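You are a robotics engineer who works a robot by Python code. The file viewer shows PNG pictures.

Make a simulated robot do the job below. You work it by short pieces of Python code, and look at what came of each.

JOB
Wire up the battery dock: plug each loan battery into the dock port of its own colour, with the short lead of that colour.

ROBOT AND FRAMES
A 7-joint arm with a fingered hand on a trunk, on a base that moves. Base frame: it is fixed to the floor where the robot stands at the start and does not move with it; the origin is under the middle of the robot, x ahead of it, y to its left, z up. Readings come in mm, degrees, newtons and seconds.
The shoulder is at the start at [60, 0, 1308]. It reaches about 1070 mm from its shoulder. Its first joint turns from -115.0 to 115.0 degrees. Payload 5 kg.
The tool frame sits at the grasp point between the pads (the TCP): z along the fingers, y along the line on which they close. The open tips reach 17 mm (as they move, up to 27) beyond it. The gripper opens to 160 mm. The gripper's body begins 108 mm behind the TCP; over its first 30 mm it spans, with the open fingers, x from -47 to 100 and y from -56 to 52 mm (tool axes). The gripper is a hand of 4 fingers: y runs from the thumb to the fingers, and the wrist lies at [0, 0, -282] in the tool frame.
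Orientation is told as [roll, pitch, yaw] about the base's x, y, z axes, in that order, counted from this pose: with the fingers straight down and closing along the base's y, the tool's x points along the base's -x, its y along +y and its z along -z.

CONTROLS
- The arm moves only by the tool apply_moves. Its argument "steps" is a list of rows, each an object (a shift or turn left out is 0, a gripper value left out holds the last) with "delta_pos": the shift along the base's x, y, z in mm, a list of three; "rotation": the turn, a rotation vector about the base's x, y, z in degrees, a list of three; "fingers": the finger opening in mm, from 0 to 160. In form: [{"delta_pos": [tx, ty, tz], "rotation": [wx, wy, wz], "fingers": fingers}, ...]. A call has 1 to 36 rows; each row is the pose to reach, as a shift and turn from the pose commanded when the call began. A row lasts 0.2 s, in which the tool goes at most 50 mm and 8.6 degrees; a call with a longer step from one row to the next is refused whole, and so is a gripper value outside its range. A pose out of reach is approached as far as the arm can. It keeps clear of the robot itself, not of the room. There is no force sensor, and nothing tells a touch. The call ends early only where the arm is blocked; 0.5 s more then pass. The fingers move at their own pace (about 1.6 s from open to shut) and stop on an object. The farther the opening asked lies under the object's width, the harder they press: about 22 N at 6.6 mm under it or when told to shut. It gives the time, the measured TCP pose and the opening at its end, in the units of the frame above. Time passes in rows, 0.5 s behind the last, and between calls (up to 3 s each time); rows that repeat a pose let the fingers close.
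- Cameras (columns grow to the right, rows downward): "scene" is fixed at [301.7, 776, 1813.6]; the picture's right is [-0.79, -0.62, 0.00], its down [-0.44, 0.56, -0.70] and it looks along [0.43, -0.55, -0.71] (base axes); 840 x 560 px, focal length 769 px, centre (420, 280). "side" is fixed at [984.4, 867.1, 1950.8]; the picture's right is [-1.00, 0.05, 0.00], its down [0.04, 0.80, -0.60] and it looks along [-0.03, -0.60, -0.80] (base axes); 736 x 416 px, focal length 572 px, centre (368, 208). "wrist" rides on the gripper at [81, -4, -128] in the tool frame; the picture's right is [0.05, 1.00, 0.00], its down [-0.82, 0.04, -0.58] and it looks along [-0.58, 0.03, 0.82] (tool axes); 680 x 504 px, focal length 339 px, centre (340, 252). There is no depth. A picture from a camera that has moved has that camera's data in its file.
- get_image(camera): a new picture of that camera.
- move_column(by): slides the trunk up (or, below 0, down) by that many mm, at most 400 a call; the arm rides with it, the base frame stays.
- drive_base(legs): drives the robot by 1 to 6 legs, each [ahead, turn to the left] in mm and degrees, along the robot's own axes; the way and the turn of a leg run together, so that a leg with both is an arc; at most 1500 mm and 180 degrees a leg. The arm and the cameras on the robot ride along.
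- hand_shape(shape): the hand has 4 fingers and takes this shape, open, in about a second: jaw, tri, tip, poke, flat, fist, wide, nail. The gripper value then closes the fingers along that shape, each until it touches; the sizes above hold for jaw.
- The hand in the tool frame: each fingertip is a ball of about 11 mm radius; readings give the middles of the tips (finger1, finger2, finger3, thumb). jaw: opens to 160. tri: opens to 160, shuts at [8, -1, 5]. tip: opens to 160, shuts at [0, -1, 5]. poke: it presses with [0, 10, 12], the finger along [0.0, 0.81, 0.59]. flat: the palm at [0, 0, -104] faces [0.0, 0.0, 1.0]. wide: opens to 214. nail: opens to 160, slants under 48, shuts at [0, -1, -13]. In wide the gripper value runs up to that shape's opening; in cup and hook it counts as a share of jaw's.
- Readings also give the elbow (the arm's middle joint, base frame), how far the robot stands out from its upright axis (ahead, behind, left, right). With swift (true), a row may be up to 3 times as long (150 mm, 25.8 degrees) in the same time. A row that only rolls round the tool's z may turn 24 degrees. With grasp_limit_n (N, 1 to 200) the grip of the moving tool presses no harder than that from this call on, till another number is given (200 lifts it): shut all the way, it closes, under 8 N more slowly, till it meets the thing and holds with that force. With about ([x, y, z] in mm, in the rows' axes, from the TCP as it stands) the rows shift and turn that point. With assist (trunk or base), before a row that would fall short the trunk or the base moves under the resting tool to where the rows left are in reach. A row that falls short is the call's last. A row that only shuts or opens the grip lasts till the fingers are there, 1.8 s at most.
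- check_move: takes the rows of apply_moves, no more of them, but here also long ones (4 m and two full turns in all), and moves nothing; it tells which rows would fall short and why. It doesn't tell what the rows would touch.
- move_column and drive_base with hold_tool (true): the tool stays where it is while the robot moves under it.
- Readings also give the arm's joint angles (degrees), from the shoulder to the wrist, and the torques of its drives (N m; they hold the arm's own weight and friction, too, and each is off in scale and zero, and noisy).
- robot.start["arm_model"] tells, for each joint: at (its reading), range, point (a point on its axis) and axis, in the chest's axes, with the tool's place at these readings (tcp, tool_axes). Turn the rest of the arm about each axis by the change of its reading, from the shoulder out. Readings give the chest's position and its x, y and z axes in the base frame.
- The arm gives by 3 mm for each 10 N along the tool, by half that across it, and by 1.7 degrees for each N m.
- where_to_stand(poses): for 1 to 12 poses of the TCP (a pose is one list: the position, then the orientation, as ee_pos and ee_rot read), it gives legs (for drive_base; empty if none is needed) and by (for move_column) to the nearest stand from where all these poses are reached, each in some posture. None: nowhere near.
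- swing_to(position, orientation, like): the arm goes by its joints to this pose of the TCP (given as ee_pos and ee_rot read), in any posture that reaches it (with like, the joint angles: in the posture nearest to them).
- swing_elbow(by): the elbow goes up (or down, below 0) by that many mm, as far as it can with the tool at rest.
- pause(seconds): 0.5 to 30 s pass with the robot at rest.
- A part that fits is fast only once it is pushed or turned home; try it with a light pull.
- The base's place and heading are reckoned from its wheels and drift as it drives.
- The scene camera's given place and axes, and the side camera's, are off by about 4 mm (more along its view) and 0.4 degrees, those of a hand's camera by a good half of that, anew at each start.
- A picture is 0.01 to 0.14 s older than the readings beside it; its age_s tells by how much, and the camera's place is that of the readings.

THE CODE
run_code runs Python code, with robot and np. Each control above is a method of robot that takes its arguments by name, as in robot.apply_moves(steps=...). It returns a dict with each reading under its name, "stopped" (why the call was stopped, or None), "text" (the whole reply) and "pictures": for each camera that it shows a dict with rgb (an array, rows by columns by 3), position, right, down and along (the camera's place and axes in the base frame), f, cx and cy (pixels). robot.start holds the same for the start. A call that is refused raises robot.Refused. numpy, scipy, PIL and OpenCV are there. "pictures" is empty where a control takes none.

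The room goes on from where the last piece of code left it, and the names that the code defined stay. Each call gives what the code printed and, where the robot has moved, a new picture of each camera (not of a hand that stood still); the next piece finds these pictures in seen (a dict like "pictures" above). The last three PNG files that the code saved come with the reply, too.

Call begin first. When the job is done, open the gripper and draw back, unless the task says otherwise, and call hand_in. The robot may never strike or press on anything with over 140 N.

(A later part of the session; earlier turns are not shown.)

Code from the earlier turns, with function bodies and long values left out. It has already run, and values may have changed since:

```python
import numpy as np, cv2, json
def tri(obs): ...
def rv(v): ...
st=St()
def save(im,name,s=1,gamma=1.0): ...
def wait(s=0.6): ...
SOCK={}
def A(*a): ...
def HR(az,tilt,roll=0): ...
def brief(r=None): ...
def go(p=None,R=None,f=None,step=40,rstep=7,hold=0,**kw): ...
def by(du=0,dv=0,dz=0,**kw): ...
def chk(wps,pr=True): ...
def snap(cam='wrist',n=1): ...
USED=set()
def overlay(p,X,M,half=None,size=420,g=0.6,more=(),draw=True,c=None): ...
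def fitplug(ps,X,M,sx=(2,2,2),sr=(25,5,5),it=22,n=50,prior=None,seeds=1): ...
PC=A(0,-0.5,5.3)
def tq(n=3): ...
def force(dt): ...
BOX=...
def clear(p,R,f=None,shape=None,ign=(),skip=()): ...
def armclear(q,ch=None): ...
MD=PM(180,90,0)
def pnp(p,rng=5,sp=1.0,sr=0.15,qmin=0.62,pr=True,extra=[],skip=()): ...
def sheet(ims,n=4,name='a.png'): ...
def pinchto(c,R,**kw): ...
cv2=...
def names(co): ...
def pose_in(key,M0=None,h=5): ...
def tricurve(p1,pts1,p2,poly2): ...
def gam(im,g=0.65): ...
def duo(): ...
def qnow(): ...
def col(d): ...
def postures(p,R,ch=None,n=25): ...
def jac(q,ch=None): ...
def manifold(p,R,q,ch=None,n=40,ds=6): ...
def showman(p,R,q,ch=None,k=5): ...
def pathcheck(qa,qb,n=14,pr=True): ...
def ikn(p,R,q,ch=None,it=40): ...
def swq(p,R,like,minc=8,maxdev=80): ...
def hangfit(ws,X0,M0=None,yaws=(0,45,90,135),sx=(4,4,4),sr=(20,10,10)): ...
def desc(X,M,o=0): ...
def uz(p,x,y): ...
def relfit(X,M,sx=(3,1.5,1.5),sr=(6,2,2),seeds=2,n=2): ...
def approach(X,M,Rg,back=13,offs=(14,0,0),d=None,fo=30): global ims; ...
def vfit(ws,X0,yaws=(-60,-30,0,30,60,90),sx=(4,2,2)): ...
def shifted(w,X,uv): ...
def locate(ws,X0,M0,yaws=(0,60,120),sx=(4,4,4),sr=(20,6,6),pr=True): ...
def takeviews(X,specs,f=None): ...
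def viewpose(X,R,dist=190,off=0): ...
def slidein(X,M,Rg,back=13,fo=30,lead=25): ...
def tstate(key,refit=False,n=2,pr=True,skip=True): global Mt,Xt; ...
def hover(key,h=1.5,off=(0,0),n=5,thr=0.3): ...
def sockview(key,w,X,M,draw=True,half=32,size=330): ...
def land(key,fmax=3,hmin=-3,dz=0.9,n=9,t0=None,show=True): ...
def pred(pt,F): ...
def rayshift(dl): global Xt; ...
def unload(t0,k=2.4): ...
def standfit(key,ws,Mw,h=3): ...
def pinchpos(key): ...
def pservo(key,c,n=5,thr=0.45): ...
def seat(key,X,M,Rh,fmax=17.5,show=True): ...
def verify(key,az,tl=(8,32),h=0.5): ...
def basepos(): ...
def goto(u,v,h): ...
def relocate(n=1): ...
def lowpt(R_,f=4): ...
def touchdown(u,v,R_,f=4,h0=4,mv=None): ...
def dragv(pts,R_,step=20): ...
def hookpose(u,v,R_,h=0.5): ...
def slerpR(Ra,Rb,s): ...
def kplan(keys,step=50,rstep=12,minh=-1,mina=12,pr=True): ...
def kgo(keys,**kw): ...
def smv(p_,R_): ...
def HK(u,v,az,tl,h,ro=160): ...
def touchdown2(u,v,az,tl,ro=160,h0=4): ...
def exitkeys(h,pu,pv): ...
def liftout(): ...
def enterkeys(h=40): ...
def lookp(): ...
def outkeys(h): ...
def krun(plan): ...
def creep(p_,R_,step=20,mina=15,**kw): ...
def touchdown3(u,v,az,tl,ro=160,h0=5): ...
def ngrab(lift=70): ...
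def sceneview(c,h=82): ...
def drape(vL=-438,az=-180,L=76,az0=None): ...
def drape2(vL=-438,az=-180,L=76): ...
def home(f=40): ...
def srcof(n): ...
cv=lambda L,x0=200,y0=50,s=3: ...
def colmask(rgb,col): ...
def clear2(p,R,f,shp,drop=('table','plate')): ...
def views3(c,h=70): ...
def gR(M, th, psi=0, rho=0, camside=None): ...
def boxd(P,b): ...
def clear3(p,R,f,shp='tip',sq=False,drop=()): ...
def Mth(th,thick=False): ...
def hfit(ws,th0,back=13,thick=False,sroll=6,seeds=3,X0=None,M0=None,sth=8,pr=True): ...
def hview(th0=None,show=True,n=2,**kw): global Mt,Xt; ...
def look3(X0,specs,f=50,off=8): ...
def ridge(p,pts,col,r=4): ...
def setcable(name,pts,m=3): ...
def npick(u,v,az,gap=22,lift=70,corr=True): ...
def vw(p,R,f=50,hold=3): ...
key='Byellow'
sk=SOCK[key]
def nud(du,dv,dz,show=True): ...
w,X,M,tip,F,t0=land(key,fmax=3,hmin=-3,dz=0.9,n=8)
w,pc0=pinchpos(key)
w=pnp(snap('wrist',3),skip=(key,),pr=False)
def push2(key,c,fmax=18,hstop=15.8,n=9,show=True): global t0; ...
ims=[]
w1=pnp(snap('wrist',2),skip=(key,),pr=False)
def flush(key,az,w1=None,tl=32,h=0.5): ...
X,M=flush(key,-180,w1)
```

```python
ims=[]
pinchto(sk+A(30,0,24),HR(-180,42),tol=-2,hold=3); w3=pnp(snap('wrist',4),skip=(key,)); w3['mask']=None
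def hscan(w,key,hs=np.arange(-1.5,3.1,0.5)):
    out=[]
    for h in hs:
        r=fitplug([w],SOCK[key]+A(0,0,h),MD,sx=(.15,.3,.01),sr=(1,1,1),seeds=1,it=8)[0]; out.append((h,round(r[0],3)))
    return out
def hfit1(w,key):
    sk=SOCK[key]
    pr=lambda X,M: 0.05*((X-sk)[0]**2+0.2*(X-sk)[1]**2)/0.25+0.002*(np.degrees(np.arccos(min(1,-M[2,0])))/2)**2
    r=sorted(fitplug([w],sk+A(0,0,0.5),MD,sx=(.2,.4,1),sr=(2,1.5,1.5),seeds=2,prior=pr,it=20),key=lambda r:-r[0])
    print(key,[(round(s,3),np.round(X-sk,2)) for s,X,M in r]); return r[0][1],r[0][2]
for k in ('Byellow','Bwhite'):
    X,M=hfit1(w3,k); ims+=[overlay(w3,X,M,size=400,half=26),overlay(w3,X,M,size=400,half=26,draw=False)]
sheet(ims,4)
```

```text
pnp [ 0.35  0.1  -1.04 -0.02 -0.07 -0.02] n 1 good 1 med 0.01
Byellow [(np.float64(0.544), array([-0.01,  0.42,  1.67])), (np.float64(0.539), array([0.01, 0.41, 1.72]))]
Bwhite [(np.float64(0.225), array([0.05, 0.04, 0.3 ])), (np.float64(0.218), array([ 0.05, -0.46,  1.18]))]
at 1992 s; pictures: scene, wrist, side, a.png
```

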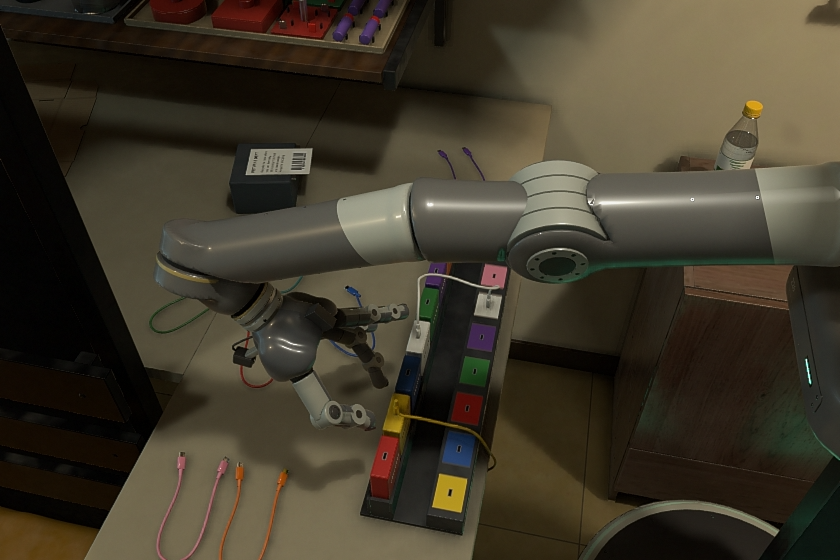

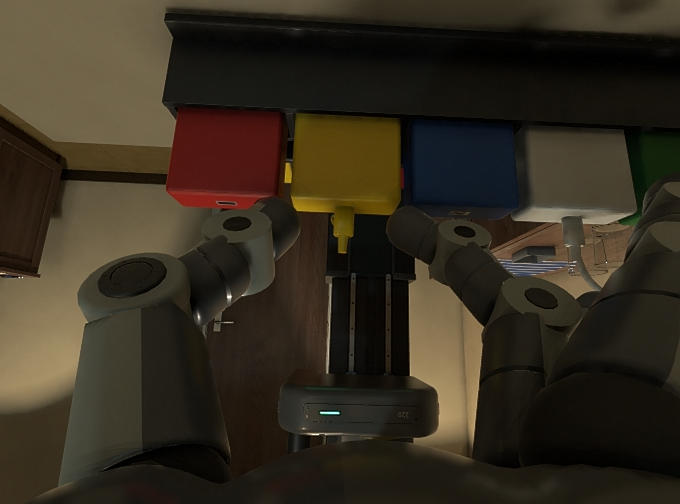

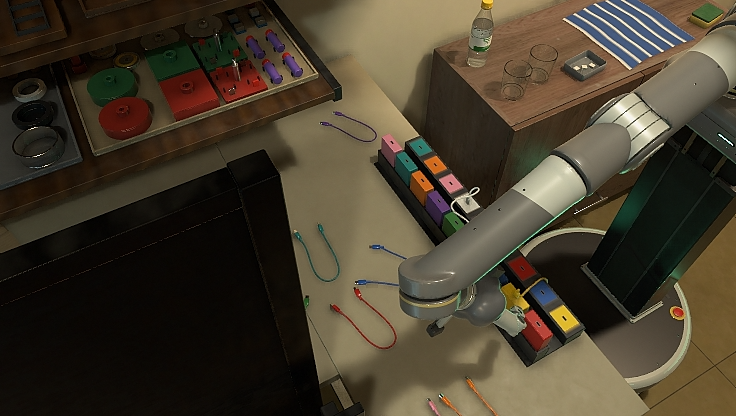

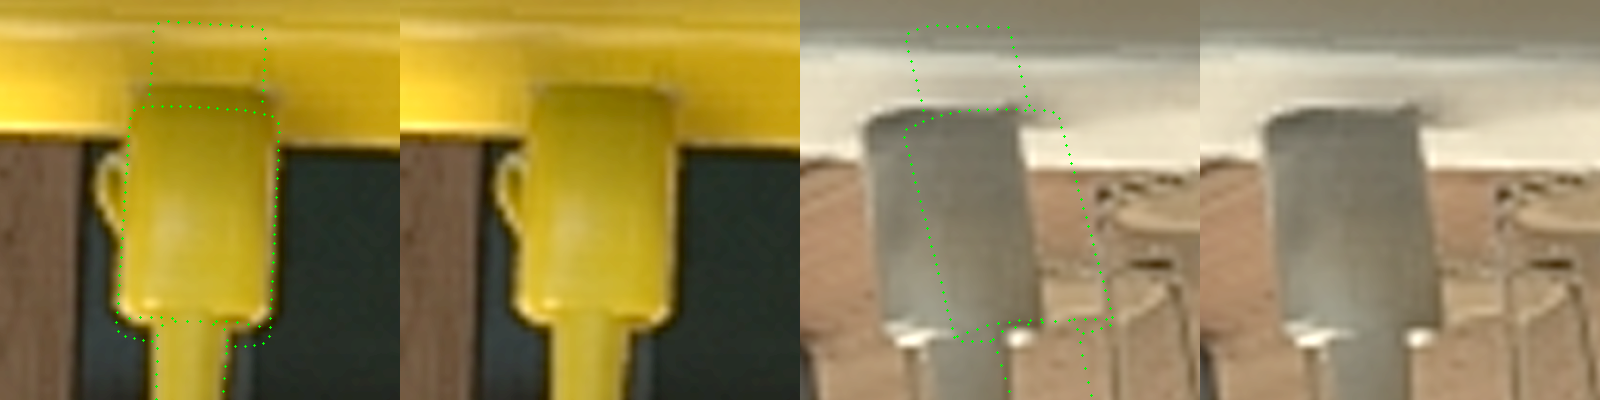

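```python
print(type(USED),USED)
USED.add('Byellow') if isinstance(USED,set) else USED.append('Byellow')
setcable('plugBy',[SOCK['Byellow'],SOCK['Byellow']+A(0,0,24)],m=5)
ims=[]
pinchto(A(830,20,1070),HR(-180,15)); go(A(760,20,1150),HR(-90,0)); go(A(640,20,1100),HR(0,0),f=50); print(qnow())
go(A(590,20,1020),HR(0,0),hold=2); print(qnow()); w1=pnp(snap('wrist',2))
```

```text
<class 'set'> {'Bwhite', 'Pwhite'}
[10.7, 21.5, 26.9, 125.4, -27.4, 42.0, -72.6]
[3.1, 27.6, 19.9, 134.2, -32.2, 25.0, -57.3]
pnp [-0.61  0.36 -0.44  0.05 -0.02  0.07] n 5 good 5 med 0.07
at 2000 s; pictures: scene, wrist, side
```

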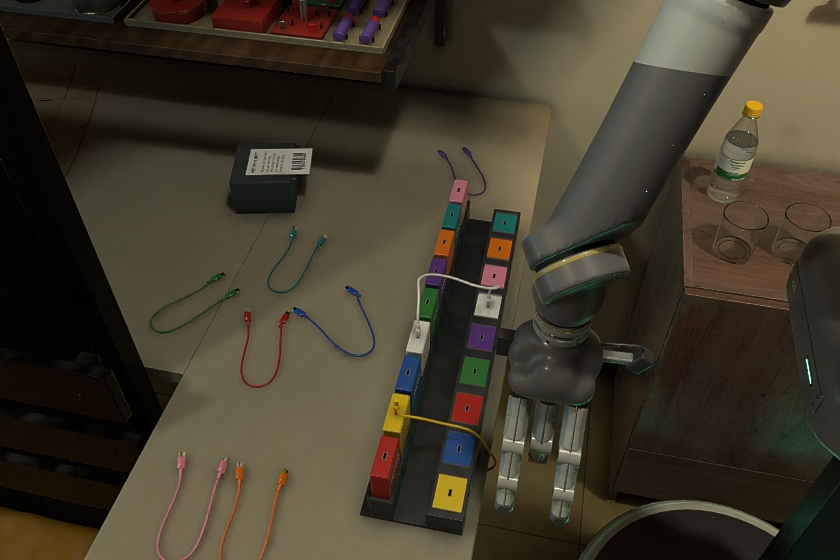

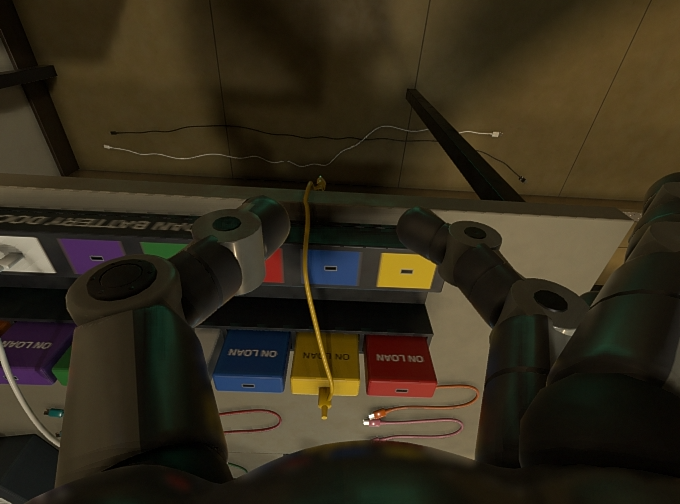

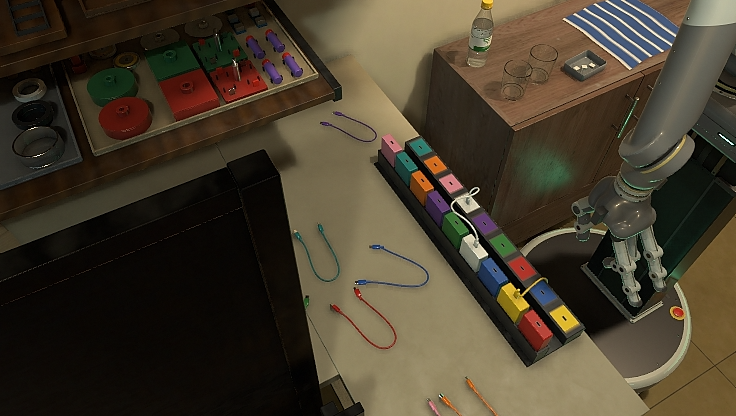

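```python
swq(A(570,20,930),HR(0,15),[-16,45,0,138,0,-20,-90],maxdev=100)
swq(A(570,15,830),HR(0,35),[-16,65,0,132,0,-55,-90],maxdev=100)
wait(0.5); w2=snap('wrist',2); save(gam(w2['rgb']),'a.png',1.5)
```

```text
path: hand (72.2, 'f3', 'bar', np.float64(1.0)) arm (276.4, 18, 'plugBy0') dev 40
t 2002.7 at [571.5  20.  931.2] err [1.5 0.  1.2] rerr [-0.   0.2  0.1] gap 48.3 q [-23  40  -3 144  17 -22 -74] elb [ 488.   28. 1599.] 
path: hand (32.4, 'f3', 'table', np.float64(0.62)) arm (237.3, 18, 'bar') dev 14
t 2005.0 at [570.9  13.2 830. ] err [ 0.9 -1.8 -0. ] rerr [ 0.2 -0.  -0.1] gap 48.3 q [-12  73   9 140  40 -82 -66] elb [ 597.    8. 1410.]
at 2006 s; pictures: scene, wrist, side, a.png
```

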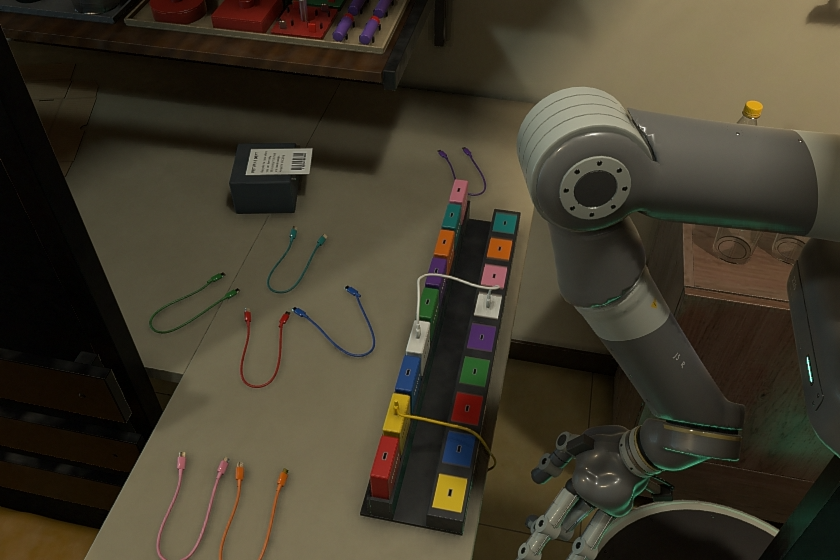

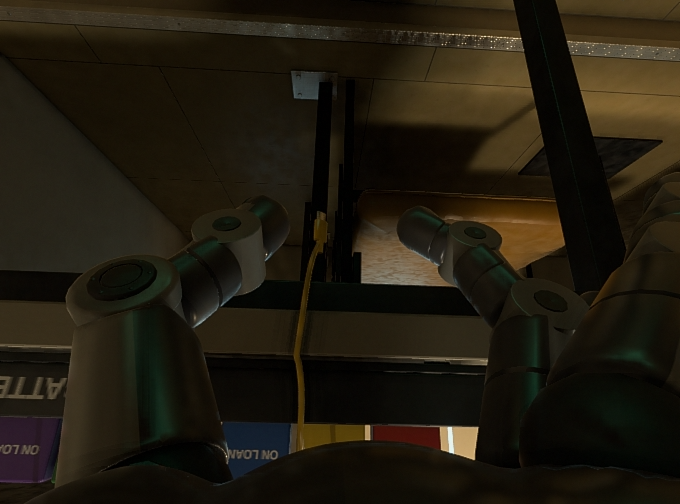

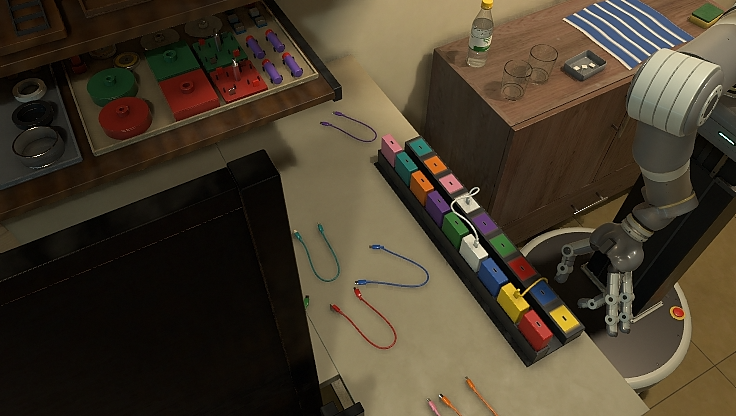

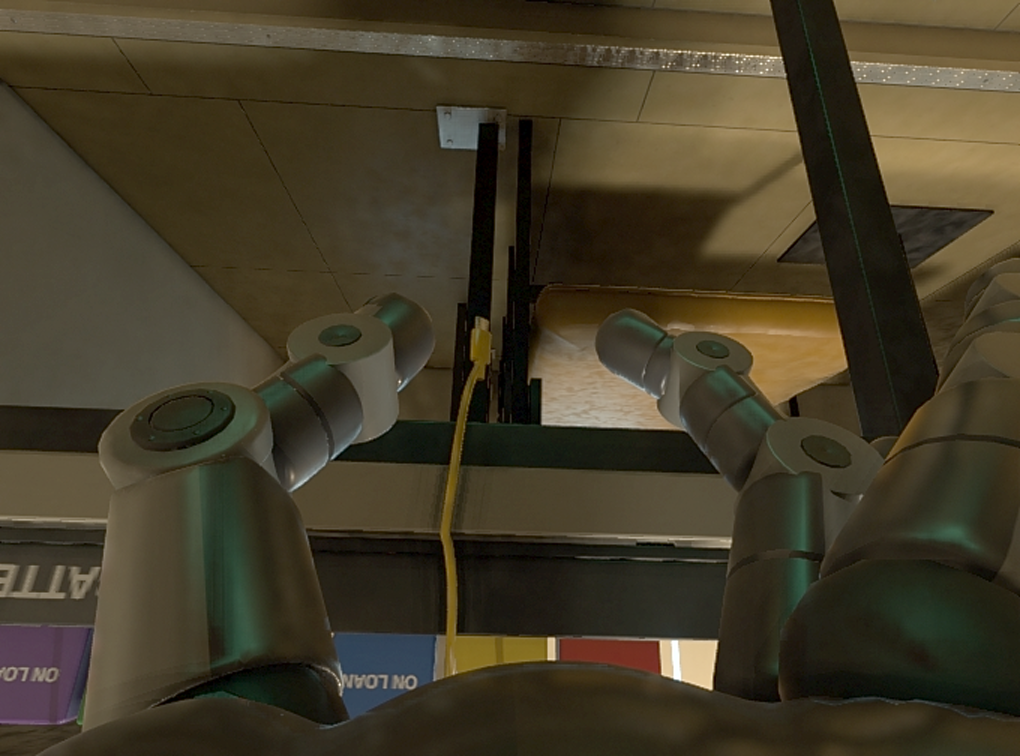

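```python
ims=[]
Xc,e=tri([(w1,322,183),(w2,320,231)]); print(Xc,e)
def look3(X0,specs,f=50,off=0,usepnp=False):
    ws=[]
    for az,tl,d in specs:
        R_=HR(az,tl); p_=viewpose(X0,R_,d,off=off); c_=clear(p_,R_,f)
        if c_[0]>5 and chk([(p_,R_)],pr=False):
            try: go(p_,R_,f=f,hold=3)
            except RuntimeError as ex: print('skip',az,tl,ex); continue
            w=snap('wrist',2)
            if usepnp: w=pnp(w,pr=False)
            w['mask']=None; ws.append(w)
        else: print('skip',az,tl,c_)
    return ws
ws=look3(Xc,[(30,45,200),(0,42,200),(-30,45,215)])
X,M,w2_=locate(ws,Xc+A(0,0,-7),MD,yaws=(0,45,90,135))
sheet([overlay(w,X,M,size=400,half=36) for w in w2_]+[overlay(w,X,M,size=400,half=36,draw=False) for w in w2_],len(w2_)); print(qnow())
```

```text
[667.14   2.03 786.37] [1.12, 1.12]
skip -30 45 (-21.8, 'f3', 'apron')
locate s 0.64 X [668.5   1.1 778.2] lean [7.3 3.4] yaw -43.9 ray res [0.27, 0.27] alt yaw [' -43.9', ' -43.9']
[-7.8, 79.1, 8.3, 132.4, 38.9, -88.4, -66.3]
at 2009 s; pictures: scene, wrist, side, a.png
```

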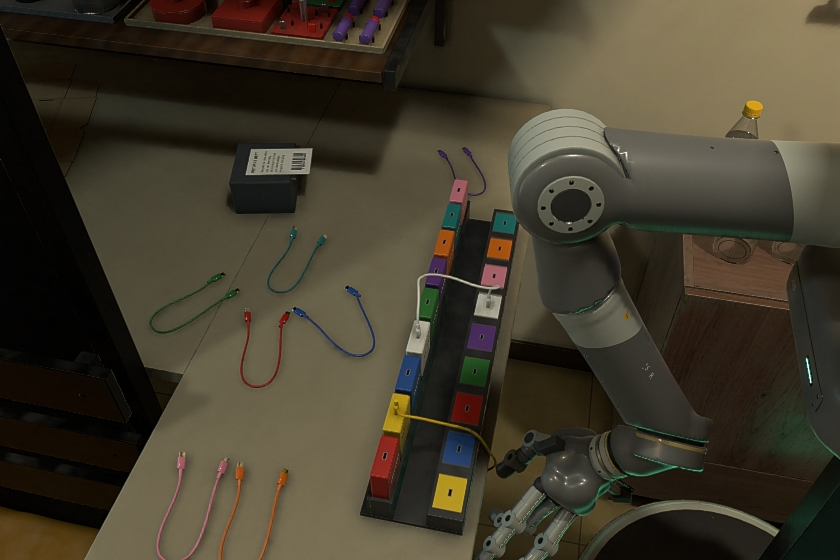

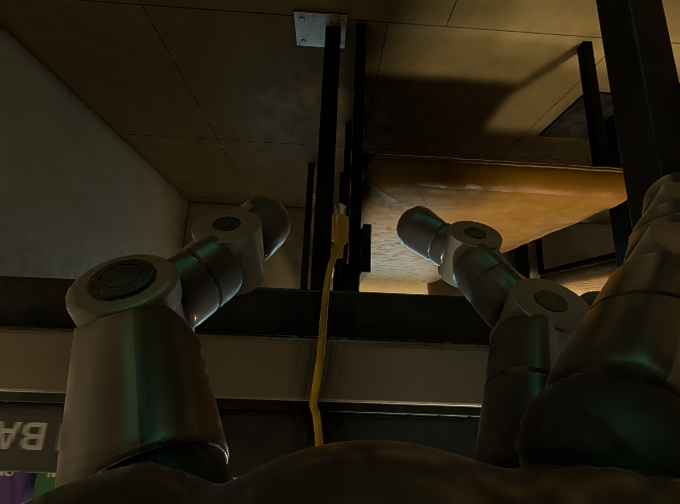

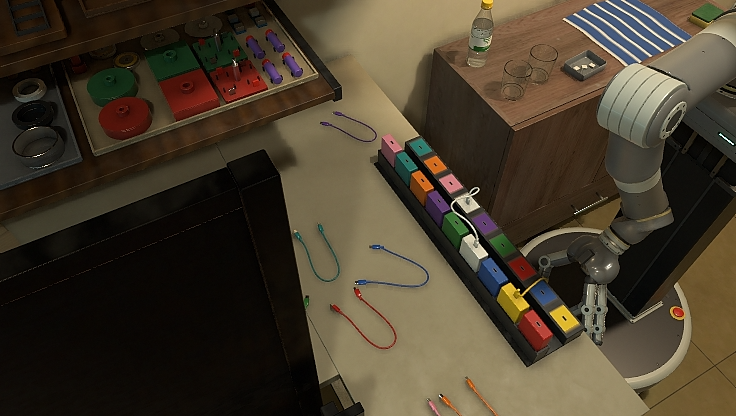

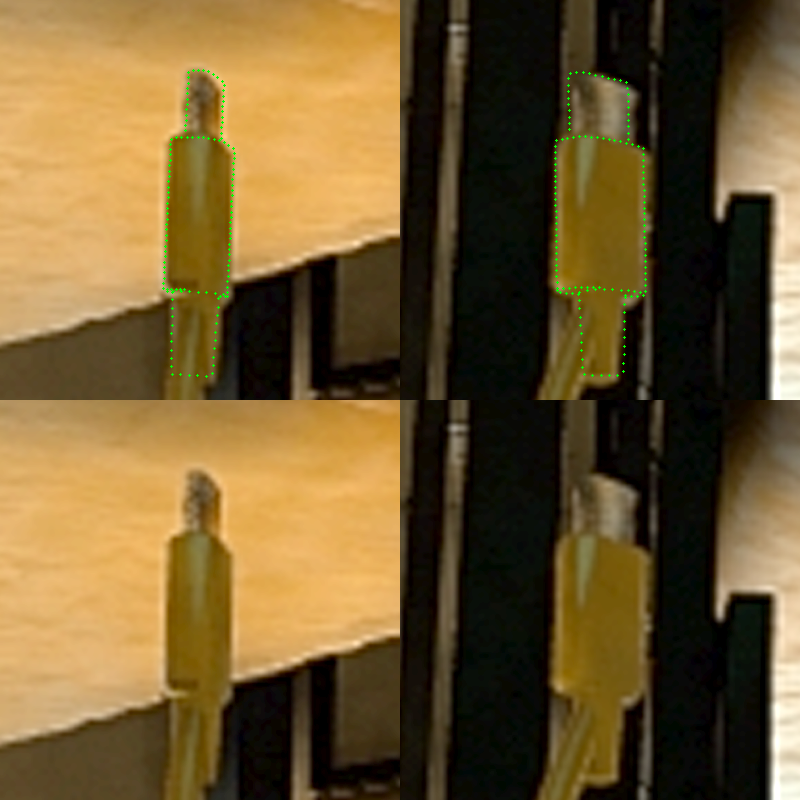

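```python
import inspect
brief()
for n in ['HR','go','run','path','pinchto','clear','clear2','clear3','slidein','gR','look3','locate','hfit','hview','Mth','attip','hover','land','nud','unload','push2','flush','views3']:
    try:
        print(srcof(n))
    except Exception as e:
        print(n,'ERR',e)
```

```text
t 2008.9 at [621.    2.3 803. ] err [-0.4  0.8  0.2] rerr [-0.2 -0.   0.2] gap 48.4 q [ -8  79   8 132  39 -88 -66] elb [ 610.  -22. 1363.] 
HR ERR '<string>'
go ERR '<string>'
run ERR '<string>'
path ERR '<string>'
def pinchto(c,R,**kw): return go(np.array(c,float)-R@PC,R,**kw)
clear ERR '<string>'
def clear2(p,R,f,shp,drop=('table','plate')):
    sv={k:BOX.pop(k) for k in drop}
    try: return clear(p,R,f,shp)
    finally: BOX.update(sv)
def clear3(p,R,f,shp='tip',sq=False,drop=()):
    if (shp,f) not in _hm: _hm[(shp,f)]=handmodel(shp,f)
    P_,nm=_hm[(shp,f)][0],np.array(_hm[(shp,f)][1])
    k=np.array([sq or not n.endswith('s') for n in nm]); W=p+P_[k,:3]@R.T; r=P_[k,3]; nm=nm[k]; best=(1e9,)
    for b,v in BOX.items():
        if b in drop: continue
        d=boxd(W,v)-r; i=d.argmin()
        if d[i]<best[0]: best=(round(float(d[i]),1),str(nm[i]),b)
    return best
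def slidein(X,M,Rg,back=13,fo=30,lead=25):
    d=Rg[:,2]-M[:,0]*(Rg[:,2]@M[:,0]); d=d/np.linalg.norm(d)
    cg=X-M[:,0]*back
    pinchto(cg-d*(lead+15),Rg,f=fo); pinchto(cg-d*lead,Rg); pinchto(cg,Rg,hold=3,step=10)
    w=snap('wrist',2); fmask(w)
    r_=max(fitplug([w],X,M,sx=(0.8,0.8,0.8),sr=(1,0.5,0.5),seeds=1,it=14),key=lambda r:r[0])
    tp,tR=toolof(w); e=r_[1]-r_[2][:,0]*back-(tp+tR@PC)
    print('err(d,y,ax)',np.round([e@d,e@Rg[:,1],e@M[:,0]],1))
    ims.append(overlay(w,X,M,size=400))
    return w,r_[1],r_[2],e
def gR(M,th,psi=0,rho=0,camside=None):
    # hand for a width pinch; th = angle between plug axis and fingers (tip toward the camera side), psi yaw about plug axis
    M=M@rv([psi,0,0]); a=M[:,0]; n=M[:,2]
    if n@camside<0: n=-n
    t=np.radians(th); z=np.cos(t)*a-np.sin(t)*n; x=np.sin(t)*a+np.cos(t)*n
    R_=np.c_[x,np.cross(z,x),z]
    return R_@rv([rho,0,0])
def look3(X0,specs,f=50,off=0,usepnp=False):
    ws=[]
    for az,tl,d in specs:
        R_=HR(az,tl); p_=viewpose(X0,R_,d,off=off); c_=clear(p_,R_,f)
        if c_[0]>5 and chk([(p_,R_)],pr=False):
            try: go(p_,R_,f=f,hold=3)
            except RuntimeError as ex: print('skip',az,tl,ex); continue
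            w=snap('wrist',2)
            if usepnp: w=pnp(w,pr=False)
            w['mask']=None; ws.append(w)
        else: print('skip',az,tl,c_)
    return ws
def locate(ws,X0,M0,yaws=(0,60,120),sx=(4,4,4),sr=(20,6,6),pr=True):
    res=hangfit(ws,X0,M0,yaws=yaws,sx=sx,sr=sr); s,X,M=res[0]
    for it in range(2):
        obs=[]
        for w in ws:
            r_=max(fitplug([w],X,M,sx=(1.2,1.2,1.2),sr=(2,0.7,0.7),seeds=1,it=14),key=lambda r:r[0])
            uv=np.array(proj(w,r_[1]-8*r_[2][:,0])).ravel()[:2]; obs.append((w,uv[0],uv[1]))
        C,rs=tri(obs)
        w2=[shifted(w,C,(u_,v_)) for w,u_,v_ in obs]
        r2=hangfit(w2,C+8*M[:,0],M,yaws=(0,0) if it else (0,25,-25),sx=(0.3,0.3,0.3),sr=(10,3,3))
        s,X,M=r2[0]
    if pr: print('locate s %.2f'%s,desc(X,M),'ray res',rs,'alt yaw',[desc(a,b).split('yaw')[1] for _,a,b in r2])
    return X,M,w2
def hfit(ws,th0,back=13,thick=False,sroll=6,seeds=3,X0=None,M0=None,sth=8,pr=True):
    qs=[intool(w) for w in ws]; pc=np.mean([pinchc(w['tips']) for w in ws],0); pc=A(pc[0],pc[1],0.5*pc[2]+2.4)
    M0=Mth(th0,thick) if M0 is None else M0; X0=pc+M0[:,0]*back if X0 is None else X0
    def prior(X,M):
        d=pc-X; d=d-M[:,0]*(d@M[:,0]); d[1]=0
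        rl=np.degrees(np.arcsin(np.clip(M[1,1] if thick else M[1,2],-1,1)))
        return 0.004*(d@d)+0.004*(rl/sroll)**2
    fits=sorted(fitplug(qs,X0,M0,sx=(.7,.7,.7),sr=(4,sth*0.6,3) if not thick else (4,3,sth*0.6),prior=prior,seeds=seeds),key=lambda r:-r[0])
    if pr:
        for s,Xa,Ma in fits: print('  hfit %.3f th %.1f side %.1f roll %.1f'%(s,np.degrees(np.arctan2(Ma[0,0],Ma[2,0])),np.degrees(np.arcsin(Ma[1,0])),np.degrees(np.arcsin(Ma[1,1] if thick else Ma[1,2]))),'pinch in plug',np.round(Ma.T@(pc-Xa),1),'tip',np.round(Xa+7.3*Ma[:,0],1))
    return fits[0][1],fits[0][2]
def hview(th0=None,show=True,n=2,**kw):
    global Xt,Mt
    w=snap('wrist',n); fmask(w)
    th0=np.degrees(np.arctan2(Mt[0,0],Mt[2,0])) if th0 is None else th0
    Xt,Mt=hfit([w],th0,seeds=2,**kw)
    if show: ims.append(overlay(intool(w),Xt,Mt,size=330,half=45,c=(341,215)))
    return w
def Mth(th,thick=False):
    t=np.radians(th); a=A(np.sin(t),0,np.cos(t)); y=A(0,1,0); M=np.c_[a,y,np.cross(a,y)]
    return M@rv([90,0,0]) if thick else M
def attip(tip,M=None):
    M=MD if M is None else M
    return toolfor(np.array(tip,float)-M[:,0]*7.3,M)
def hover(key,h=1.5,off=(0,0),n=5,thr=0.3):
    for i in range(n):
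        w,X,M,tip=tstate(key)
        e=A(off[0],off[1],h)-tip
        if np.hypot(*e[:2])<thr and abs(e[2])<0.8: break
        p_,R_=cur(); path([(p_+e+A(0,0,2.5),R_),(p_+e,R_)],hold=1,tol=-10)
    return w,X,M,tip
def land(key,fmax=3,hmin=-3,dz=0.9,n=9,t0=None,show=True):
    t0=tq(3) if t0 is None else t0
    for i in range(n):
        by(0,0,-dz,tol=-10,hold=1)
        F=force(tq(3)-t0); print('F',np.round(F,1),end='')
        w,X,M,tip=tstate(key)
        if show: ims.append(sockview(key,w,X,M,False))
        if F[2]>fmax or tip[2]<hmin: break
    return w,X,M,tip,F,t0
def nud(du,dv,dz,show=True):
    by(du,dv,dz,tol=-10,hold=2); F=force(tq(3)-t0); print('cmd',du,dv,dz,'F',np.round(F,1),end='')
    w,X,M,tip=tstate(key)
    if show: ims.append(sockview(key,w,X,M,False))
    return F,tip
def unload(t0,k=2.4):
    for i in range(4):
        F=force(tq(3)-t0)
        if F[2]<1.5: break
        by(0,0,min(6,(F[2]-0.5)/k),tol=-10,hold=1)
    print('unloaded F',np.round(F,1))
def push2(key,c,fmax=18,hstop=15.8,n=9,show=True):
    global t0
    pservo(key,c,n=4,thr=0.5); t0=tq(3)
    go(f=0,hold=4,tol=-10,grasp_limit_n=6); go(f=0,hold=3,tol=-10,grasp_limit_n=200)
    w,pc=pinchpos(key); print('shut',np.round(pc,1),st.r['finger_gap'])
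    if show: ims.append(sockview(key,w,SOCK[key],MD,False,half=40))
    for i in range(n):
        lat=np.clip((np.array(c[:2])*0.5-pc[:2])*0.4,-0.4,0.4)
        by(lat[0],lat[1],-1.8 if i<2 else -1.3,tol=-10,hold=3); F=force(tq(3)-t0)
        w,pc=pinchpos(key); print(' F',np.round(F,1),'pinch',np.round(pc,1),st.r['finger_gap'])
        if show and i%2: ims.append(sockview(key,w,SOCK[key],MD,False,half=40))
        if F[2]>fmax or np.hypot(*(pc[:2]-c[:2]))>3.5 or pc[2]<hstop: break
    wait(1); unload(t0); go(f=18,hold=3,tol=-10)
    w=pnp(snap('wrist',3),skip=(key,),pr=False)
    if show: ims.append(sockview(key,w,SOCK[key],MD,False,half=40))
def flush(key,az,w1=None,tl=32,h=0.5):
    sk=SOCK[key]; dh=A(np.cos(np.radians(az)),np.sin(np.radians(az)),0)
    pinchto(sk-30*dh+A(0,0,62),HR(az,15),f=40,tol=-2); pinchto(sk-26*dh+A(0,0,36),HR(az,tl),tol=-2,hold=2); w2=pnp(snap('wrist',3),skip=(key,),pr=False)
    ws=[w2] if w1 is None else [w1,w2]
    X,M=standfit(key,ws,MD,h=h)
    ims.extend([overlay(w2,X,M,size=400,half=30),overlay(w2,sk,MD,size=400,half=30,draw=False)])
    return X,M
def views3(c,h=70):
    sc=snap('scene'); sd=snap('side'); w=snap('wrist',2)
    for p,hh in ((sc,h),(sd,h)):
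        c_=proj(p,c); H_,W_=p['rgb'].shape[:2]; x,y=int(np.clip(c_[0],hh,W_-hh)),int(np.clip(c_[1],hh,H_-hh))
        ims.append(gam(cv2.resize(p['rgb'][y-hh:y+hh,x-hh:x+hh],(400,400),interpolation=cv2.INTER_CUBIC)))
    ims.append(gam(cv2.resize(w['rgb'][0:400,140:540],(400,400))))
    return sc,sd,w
at 2009 s; pictures: none, as the robot has not moved
```

```python
import types
print()
print(MD, PC, A(*X), M)
for n in ['tstate','toolfor','npick','viewpose','swq','kgo','setcable','pservo','pinchpos','standfit','seat','reloc','desc','sockview']:
    try:
        print(srcof(n))
    except Exception as e:
        print(n,'ERR',e)
print({k:np.round(v,0).tolist() if isinstance(v,np.ndarray) else v for k,v in BOX.items()})
ims=[]
views3(X); sheet(ims,3)
```

```text
{'table2': (1125, 2500, -895, -45, 850, 878.4), 'bar': (665.5, 711.5, -481, 118, 870, 917.4), 'holder': (753, 791, -481, 118, 870, 935), 'bats': (760.5, 783.5, -476, 113, 870, 978), 'wall': (-2000, 3000, -1100, -893, 0, 2500), 'rail': (880, 915, -895, -870, 1000, 2000), 'panel': (1125, 2500, -45, 110, 0, 1800), 'printer': (1070, 1205, -575, -408, 870, 956), 'cab': (-700, 358, -895, -466, 0, 812), 'bottle': (100, 330, -850, -522, 800, 1025), 'apron': (674, 730, -895, 280, 818, 850), 'shelf': (886, 2500, -895, -462, 1146, 2000), 'archW0': (np.float64(769.0), np.float64(775.4475764660813), np.float64(-119.60289606682275), np.float64(-112.3), np.float64(975.0), np.float64(1009.6273611077725)), 'archW1': (np.float64(769.4475764660813), np.float64(777.9010047443023), np.float64(-133.89648281372624), np.float64(-113.60289606682275), np.float64(1003.6273611077725), np.float64(1028.2317074056161)), 'archW2': (np.float64(771.9010047443023), np.float64(783.5899090706304), np.float64(-160.85118476883852), np.float64(-127.89648281372624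), np.float64(1022.2317074056161), np.float64(1032.9155211265818)), 'archW3': (np.float64(777.5899090706304), np.float64(787.2396381426137), np.float64(-183.27747915685538), np.float64(-154.85118476883852), np.float64(1021.9577638275889), np.float64(1032.9155211265818)), 'archW4': (np.float64(775.0534358190667), np.float64(787.2396381426137), np.float64(-200.3492220906746), np.float64(-177.27747915685538), np.float64(1013.8886256940849), np.float64(1027.957763827589)), 'archW5': (np.float64(759.5581398967308), np.float64(781.0534358190667), np.float64(-216.88069932870786), np.float64(-194.3492220906746), np.float64(1001.3047122898199), np.float64(1019.8886256940849)), 'archW6': (np.float64(747.8791879327644), np.float64(765.5581398967308), np.float64(-222.91142555428056), np.float64(-210.88069932870786), np.float64(993.2554291738667), np.float64(1007.3047122898199)), 'archW7': (np.float64(736.2002359687978), np.float64(753.8791879327644), np.float64(-228.94215177985325), np.float64(-216.91142555428056), np.float64(985.2061460579134), np.float64(999.2554291738667)), 'archW8': (np.float64(709.9899891069953), np.float64(742.2002359687978), np.float64(-228.94215177985325), np.float64(-218.1873275427897), np.float64(983.0189942579541), np.float64(991.2061460579134)), 'archW9': (np.float64(692.4949945534977), np.float64(715.9899891069953), np.float64(-224.59366377139486), np.float64(-218.1873275427897), np.float64(977.509497128977), np.float64(989.0189942579541)), 'archW10': (np.float64(675.0), np.float64(698.4949945534977), np.float64(-225.0), np.float64(-218.59366377139486), np.float64(972.0), np.float64(983.509497128977)), 'archW11': (np.float64(669.0), np.float64(681.0), np.float64(-241.0), np.float64(-219.0), np.float64(959.0), np.float64(978.0)), 'archW12': (np.float64(669.0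), np.float64(690.95), np.float64(-250.7), np.float64(-235.0), np.float64(942.4), np.float64(965.0)), 'archW13': (np.float64(684.95), np.float64(690.95), np.float64(-250.7), np.float64(-244.7), np.float64(914.4), np.float64(948.4)), 'table': (646, 1125, -895, 290, 846, 878.4), 'plate': (665, 800, -481, 118, 870, 883), 'plugBy0': (np.float64(767.0), np.float64(777.0), np.float64(12.100000000000023), np.float64(22.100000000000023), np.float64(973.0), np.float64(1007.0))}
at 2009 s; pictures: a.png
```

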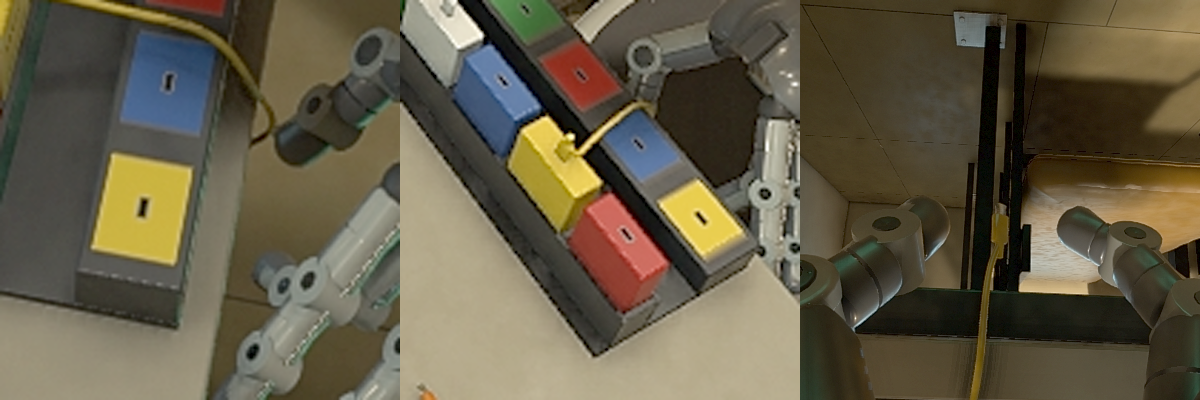

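```python
s_=''
for n,f_ in list(globals().items()):
    if isinstance(f_,types.FunctionType):
        s_+=n+str(inspect.signature(f_))+'; '
print(s_)
print(MD, PC, X, M)
print(HR(0,0),HR(0,30),HR(90,0))
for az in (20,30,45,60):
    for tl in (30,40,50):
        R_=HR(az,tl); cg=X-M[:,0]*13; p_=cg-R_@PC
        print(az,tl,np.round(p_),clear(p_,R_,30,'tip'),clear3(p_,R_,0),chk([(p_,R_)],pr=False))
```

```text
crop(p, x0, y0, x1, y1, s=4, name='c.png', gamma=1.0); ray(p, u, v); tri(obs); onz(p, u, v, z); proj(p, X); rpy2R(r); R2rpy(R); rv(v); torv(R); B(u, v, z); U(x); meas(r=None); sync(r); brief(r=None); rows_to(wps, step=40, rstep=7, p0=None, R0_=None); fmt(rows); run(rows, tol=3, ign=(), arm=True, **kw); go(p=None, R=None, f=None, step=40, rstep=7, hold=0, **kw); chk(wps, pr=True); HR(az, tilt, roll=0); snap(cam='wrist', n=1); save(im, name, s=1, gamma=1.0); polar(a, side='right'); look(key, pr=True, n=2); rod(a, t); chest(r=None); fk(q, ch=None); ik(p, R, q, ch=None, it=60, pref=None); sols(p, R, ch=None, n=25, seed=0); swing(p, R, like=None); _snap(cam='wrist', tag=''); wait(s=0.6); ortho(p, c, hu, hv, s); least_squares(fun, x0, jac='2-point', bounds=(-inf, inf), method='trf', ftol=1e-08, xtol=1e-08, gtol=1e-08, x_scale=None, loss='linear', f_scale=1.0, diff_step=None, tr_solver=None, tr_options=None, jac_sparsity=None, max_nfev=None, verbose=0, args=(), kwargs=None, callback=None, workers=None); find_sock(p, c, rng=5, s=6); mkcam(pos, M, f=339.0, rgb=None); camof(x, i); A(*a); cur(); mW(r=None); path(wps, step=40, rstep=7, hold=0, **kw); by(du=0, dv=0, dz=0, **kw); camM(p); setcam(p, pos, M); toW(p, cam); toolof(p); gam(im, g=0.65); omap(p, c, hu, hv, s, grid=10, g=0.7, lab=2); pnp(p, rng=5, sp=1.0, sr=0.15, qmin=0.62, pr=True, extra=[], skip=()); camat(cpos, R);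 sup(w, t, n); stad(w, t); parts(d=None); hull(uv); inside(H, X, m=0.0); outline(p, X, M, PT, ds=0.8); prep(p, sig=0.6); score(p, X, M, PT, sig=0.6); cem(f, x0, s0, it=25, n=60, seed=0); PM(az, pitch=0, roll=0); angs(M); overlay(p, X, M, half=None, size=420, g=0.6, more=(), draw=True, c=None); fitplug(ps, X, M, sx=(2, 2, 2), sr=(25, 5, 5), it=22, n=50, prior=None, seeds=1); f(p, X, M, half=None, size=420, g=0.6, more=(), draw=True, c=None); rep(tag=''); camz_from(p, X, M); tipview(a, half=60, size=660, g=0.55); restz(M); lying(ps, u, v, az, z0=None, roll=45, sr=(50, 6, 6), seeds=2); nailpick(X, M, flip=False, back=9, z0=None, lim=5, f=0, gap=22); tq(n=3); force(dt); touch(z0, z1, dz=1.0, fmax=2.5, pr=True); graspR(M, th, rho=0, side=1); hand_pts(p, R); fixcmd(d); seg(a, b, r0, r1, n); handmodel(shape, f); sdf(X, skip=()); clear(p, R, f=None, shape=None, ign=(), skip=()); armclear(q, ch=None); shape(s); fmask(p, tips=None); toolfor(X, M); vw(p, R, f=50, hold=3); drive(legs, **kw); reloc(ps, rng=12); attip(tip, M=None); rect(c, a=4.8, b=1.8); intool(p); pinchc(tips); handfit(ws, X0, M0, sx=(0.7, 0.7, 0.7), sr=(8, 5, 4), seeds=2, sn=1.0); lookim(key, w, X, M, size=440, half=45); find_peaks(x, height=None, threshold=None, distance=None, prominence=None, width=None, wlen=None, rel_height=0.5, plateau_size=None); minimize(fun, x0, args=(), method=None, jac=None, hess=None, hessp=None, bounds=None, constraints=(), tol=None, callback=None, options=None); _pnp(p, rng=5, sp=1.0, sr=0.15, qmin=0.22, pr=True, extra=[], skip=()); low(X, M); pr1(X, M); step(du, dv, dz, key='Pwhite'); sheet(ims, n=4, name='a.png'); pic(key='Pwhite', half=45, size=330, dz=9); pivot(rot, about=None, rstep=3, **kw); fitin(w, key, h=6.0, seeds=3, sr=(6, 12, 3), M0=None); ring(H, n); circ(p, C, r); sv(key);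 fitinN(ws, key, M0, h=4, sr=(6, 8, 8), seeds=3); pinchto(c, R, **kw); servo(c, R, key=None, n=3, tol=-10, thr=0.5); tipnow(key, n=1); sockim(key, w, X, M, size=330, draw=False); names(co); pose_in(key, M0=None, h=5); tricurve(p1, pts1, p2, poly2); duo(); qnow(); col(d); postures(p, R, ch=None, n=25); jac(q, ch=None); manifold(p, R, q, ch=None, n=40, ds=6); showman(p, R, q, ch=None, k=5); pathcheck(qa, qb, n=14, pr=True); ikn(p, R, q, ch=None, it=40); swq(p, R, like, minc=8, maxdev=80); hangfit(ws, X0, M0=None, yaws=(0, 45, 90, 135), sx=(4, 4, 4), sr=(20, 10, 10)); desc(X, M, o=0); uz(p, x, y); relfit(X, M, sx=(3, 1.5, 1.5), sr=(6, 2, 2), seeds=2, n=2); approach(X, M, Rg, back=13, offs=(14, 0, 0), d=None, fo=30); vfit(ws, X0, yaws=(-60, -30, 0, 30, 60, 90), sx=(4, 2, 2)); viewpose(X, R, dist=190, off=0); shifted(w, X, uv); locate(ws, X0, M0, yaws=(0, 60, 120), sx=(4, 4, 4), sr=(20, 6, 6), pr=True); takeviews(X, specs, f=None); slidein(X, M, Rg, back=13, fo=30, lead=25); tstate(key, refit=False, n=2, pr=True, skip=True); sockview(key, w, X, M, draw=True, half=32, size=330); hover(key, h=1.5, off=(0, 0), n=5, thr=0.3); land(key, fmax=3, hmin=-3, dz=0.9, n=9, t0=None, show=True); pred(pt, F); rayshift(dl); unload(t0, k=2.4); standfit(key, ws, Mw, h=3); pinchpos(key); pservo(key, c, n=5, thr=0.45); seat(key, X, M, Rh, fmax=17.5, show=True); verify(key, az, tl=(8, 32), h=0.5); basepos(); goto(u, v, h); relocate(n=1); lowpt(R_, f=4); hookpose(u, v, R_, h=0.5); touchdown(u, v, R_, f=4, h0=4, mv=None); dragv(pts, R_, step=20); slerpR(Ra, Rb, s); kplan(keys, step=50, rstep=12, minh=-1, mina=12, pr=True); krun(plan); kgo(keys, **kw); smv(p_, R_); HK(u, v, az, tl, h, ro=160); touchdown2(u, v, az, tl, ro=160, h0=4); exitkeys(h, pu, pv); liftout(); enterkeys(h=40); lookp(); outkeys(h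); creep(p_, R_, step=20, mina=15, **kw); touchdown3(u, v, az, tl, ro=160, h0=5); npick(u, v, az, gap=22, lift=70, corr=True); ngrab(lift=70); sceneview(c, h=82); drape(vL=-438, az=-180, L=76, az0=None); drape2(vL=-438, az=-180, L=76); home(f=40); srcof(n); cv(L, x0=200, y0=50, s=3); colmask(rgb, col); clear2(p, R, f, shp, drop=('table', 'plate')); views3(c, h=70); gR(M, th, psi=0, rho=0, camside=None); boxd(P, b); clear3(p, R, f, shp='tip', sq=False, drop=()); Mth(th, thick=False); hfit(ws, th0, back=13, thick=False, sroll=6, seeds=3, X0=None, M0=None, sth=8, pr=True); hview(th0=None, show=True, n=2, **kw); look3(X0, specs, f=50, off=0, usepnp=False); ridge(p, pts, col, r=4); setcable(name, pts, m=3); nud(du, dv, dz, show=True); push2(key, c, fmax=18, hstop=15.8, n=9, show=True); flush(key, az, w1=None, tl=32, h=0.5); hscan(w, key, hs=array([-1.5, -1. , -0.5,  0. ,  0.5,  1. ,  1.5,  2. ,  2.5,  3. ])); hfit1(w, key); 
[[-0. -0. -1.]
 [ 0. -1.  0.]
 [-1.  0.  0.]] [ 0.  -0.5  5.3] [668.51   1.1  778.24] [[-0.13 -0.69 -0.72]
 [-0.06 -0.71  0.7 ]
 [-0.99  0.13  0.05]]
[[-1.  0.  0.]
 [ 0.  1.  0.]
 [ 0.  0. -1.]] [[-0.87  0.    0.5 ]
 [ 0.    1.    0.  ]
 [-0.5   0.   -0.87]] [[-0. -1.  0.]
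 [-1.  0.  0.]
 [ 0.  0. -1.]]
20 30 [668.   1. 796.] (-23.4, 'th', 'table') (-21.9, 'th', 'table') True
20 40 [667.   1. 795.] (-13.6, 'th', 'table') (-12.1, 'th', 'table') True
20 50 [666.   1. 795.] (-2.4, 'th', 'table') (-1.2, 'th', 'table') True
30 30 [668.   1. 796.] (-27.0, 'th', 'table') (-25.3, 'th', 'table') True
30 40 [667.   1. 795.] (-16.5, 'th', 'table') (-16.2, 'th', 'table') True
30 50 [666.   0. 795.] (-7.4, 'th', 'table') (-7.2, 'th', 'table') True
45 30 [668.   0. 796.] (-29.0, 'th', 'table') (-29.0, 'th', 'table') True
45 40 [667.  -0. 795.] (-26.1, 'th', 'table') (-25.4, 'th', 'table') True
45 50 [667.  -1. 795.] (-20.6, 'th', 'apron') (-16.1, 'th', 'table') True
60 30 [668.  -0. 796.] (-29.0, 'th', 'table') (-29.0, 'th', 'table') True
60 40 [668.  -1. 795.] (-28.5, 'th', 'table') (-28.5, 'th', 'table') True
60 50 [668.  -1. 795.] (-30.3, 'th', 'table') (-29.9, 'th', 'table') True
at 2009 s; pictures: scene, wrist, side
```

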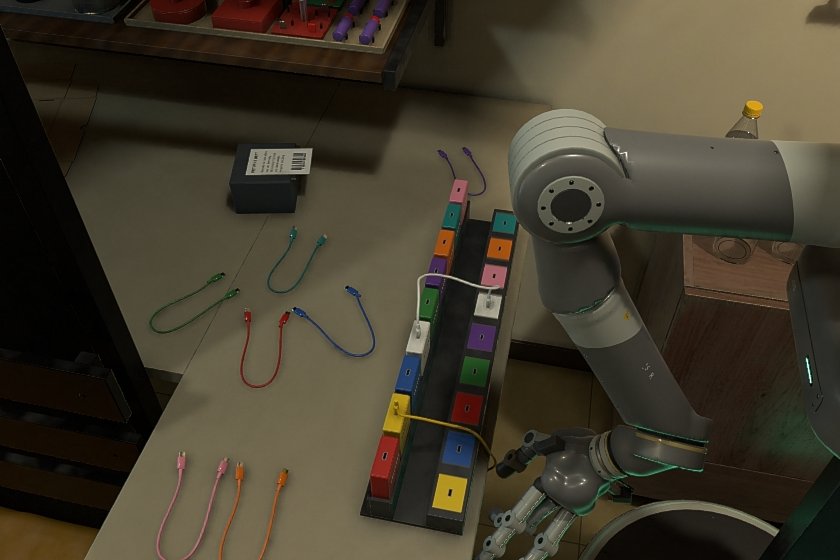

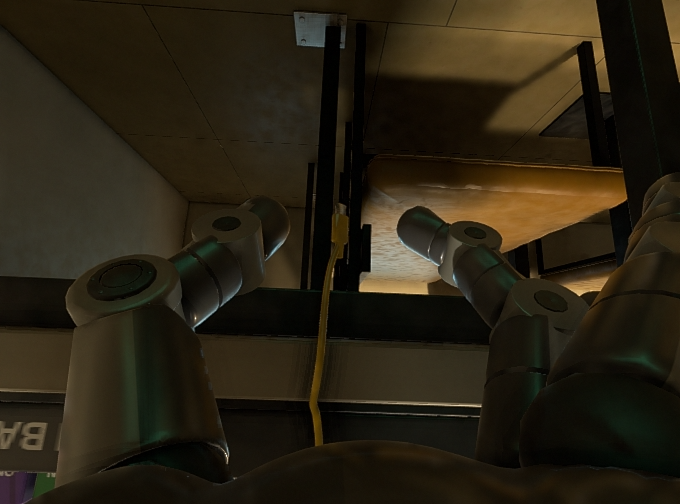

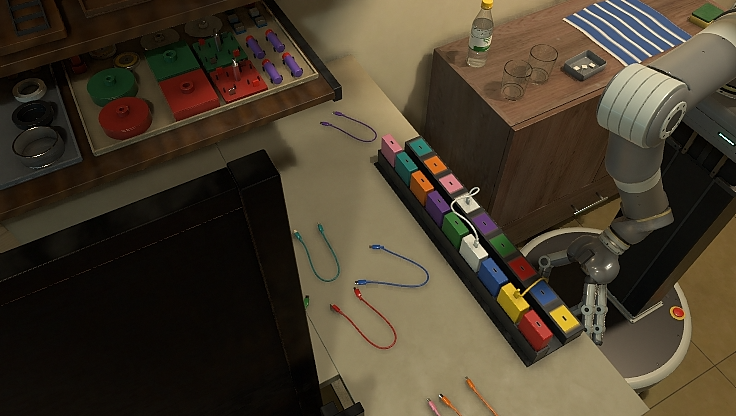

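```python
for az in (0,6,12):
    for tl in (38,42,46,50):
        out=[]
        for ro in (-8,0,8):
            R_=HR(az,tl)@rv([ro,0,0]); cg=X-M[:,0]*12; p_=cg-R_@PC
            out.append((ro,clear(p_,R_,30,'tip')[:2],clear3(p_,R_,0)[0]))
        print(az,tl,out)
```

```text
0 38 [(-8, (-21.1, 'f3'), -21.1), (0, (-20.0, 'f3'), -20.0), (8, (-22.6, 'f3'), -22.6)]
0 42 [(-8, (-16.5, 'f3'), -16.5), (0, (-17.7, 'f3'), -17.7), (8, (-18.0, 'f3'), -18.0)]
0 46 [(-8, (-14.0, 'f3'), -14.0), (0, (-16.4, 'f3'), -16.4), (8, (-13.7, 'f3'), -13.7)]
0 50 [(-8, (-12.6, 'f3'), -12.6), (0, (-12.3, 'f3'), -12.3), (8, (-13.7, 'f3'), -13.7)]
6 38 [(-8, (-14.6, 'f3'), -14.6), (0, (-14.7, 'f3'), -14.7), (8, (-15.4, 'f3'), -15.4)]
6 42 [(-8, (-10.4, 'f3'), -10.4), (0, (-10.8, 'f3'), -10.8), (8, (-13.8, 'f3'), -13.8)]
6 46 [(-8, (-8.0, 'f3'), -8.0), (0, (-10.0, 'f3'), -10.0), (8, (-9.8, 'f3'), -9.8)]
6 50 [(-8, (-5.8, 'f3'), -5.8), (0, (-6.7, 'f3'), -6.7), (8, (-7.2, 'f3'), -7.2)]
12 38 [(-8, (-10.0, 'th'), -9.8), (0, (-7.8, 'f3'), -7.8), (8, (-7.8, 'th'), -7.7)]
12 42 [(-8, (-5.9, 'th'), -5.4), (0, (-4.0, 'th'), -4.0), (8, (-5.9, 'f3'), -5.9)]
12 46 [(-8, (-1.4, 'th'), -0.9), (0, (-1.2, 'f3'), -1.2), (8, (-3.1, 'f3'), -3.1)]
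12 50 [(-8, (3.0, 'th'), 3.0), (0, (1.5, 'f3'), 1.5), (8, (0.2, 'f3'), 0.2)]
at 2009 s; pictures: none, as the robot has not moved
```

```python
for az in (8,14,20,26):
    for tl in (52,56,60,64):
        R_=HR(az,tl); cg=X-M[:,0]*11; p_=cg-R_@PC
        q_,e_=ikn(p_,R_,qnow())
        print(az,tl,clear(p_,R_,30,'tip'),clear3(p_,R_,0)[0],np.round(q_),round(e_,3),armclear(q_))
```

```text
8 52 (-1.0, 'f3', 'table') -1.0 [ -7.  85.   3. 125.  32. -99. -63.] 0.0 (170.5, 18, 'table')
8 56 (1.5, 'f3', 'table') 1.5 [  -6.   88.    4.  124.   35. -107.  -60.] 0.0 (171.4, 16, 'bar')
8 60 (4.3, 'f3', 'table') 1.4 [  -5.   92.    4.  122.   37. -115.  -57.] 0.0 (170.6, 16, 'bar')
8 64 (7.3, 'f3', 'table') -0.2 [  -3.   95.    5.  120.   40. -122.  -55.] 0.0 (166.7, 15, 'bar')
14 52 (6.0, 'th', 'table') 5.6 [ -6.  85.   0. 125.  24. -98. -64.] 0.0 (166.4, 18, 'table')
14 56 (7.8, 'th', 'apron') 4.9 [  -5.   88.    0.  124.   27. -106.  -61.] 0.0 (168.3, 16, 'bar')
14 60 (9.5, 'th', 'apron') 5.4 [  -4.   91.    1.  122.   29. -114.  -58.] 0.0 (167.2, 16, 'bar')
14 64 (10.9, 'th', 'apron') 6.8 [  -3.   94.    1.  120.   32. -121.  -56.] 0.0 (164.0, 15, 'bar')
20 52 (1.6, 'th', 'table') 2.7 [ -6.  85.  -3. 125.  16. -98. -65.] 0.0 (160.1, 18, 'table')
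20 56 (4.9, 'th', 'apron') 7.3 [  -5.   88.   -3.  123.   19. -105.  -62.] 0.0 (163.5, 17, 'table')
20 60 (6.6, 'th', 'apron') 8.9 [  -4.   91.   -3.  121.   22. -112.  -59.] 0.0 (162.0, 16, 'bar')
20 64 (8.3, 'th', 'apron') 10.6 [  -3.   94.   -3.  119.   24. -119.  -57.] 0.0 (159.9, 15, 'bar')
26 52 (-2.5, 'th', 'table') -1.8 [ -6.  85.  -6. 124.   9. -97. -65.] 0.0 (151.8, 18, 'table')
26 56 (0.7, 'th', 'apron') 3.2 [  -5.   88.   -6.  122.   11. -104.  -63.] 0.0 (155.2, 18, 'table')
26 60 (2.9, 'th', 'apron') 6.0 [  -4.   91.   -6.  120.   14. -111.  -60.] 0.0 (155.0, 17, 'table')
26 64 (5.1, 'th', 'apron') 8.1 [  -3.   94.   -6.  118.   16. -118.  -58.] 0.0 (154.0, 16, 'bar')
at 2009 s; pictures: none, as the robot has not moved
```

```python
ims=[]
Rg=HR(19,57)
d=Rg[:,2]-M[:,0]*(Rg[:,2]@M[:,0]); d/=np.linalg.norm(d)
pinchto(X-M[:,0]*11-d*60,Rg,f=30,hold=2); brief()
w,X2,M2,e=slidein(X,M,Rg,back=11,fo=30)
print(desc(X2,M2)); brief()
ims.append(gam(cv2.resize(w['rgb'][0:400,140:540],(400,400))))
sheet(ims,3)
```

```text
t 2010.5 at [608.6 -19.  799.7] err [-0.9 -0.1 -0.7] rerr [ 0.1 -0.1  0. ] gap 29.7 q [  -1   92   -3  129   24 -120  -58] elb [ 613.  -72. 1277.] 
err(d,y,ax) [ 3.8 -1.6  0.4]
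X [671.6   1.8 776.9] lean [5.  1.1] yaw -47.4
t 2013.0 at [665.3   1.7 791.7] err [-0.3  0.9 -0.3] rerr [ 0.1 -0.1 -0.1] gap 29.7 q [  -7   89   -4  123   22 -108  -59] elb [ 611.  -35. 1302.]
at 2013 s; pictures: scene, wrist, side, a.png
```

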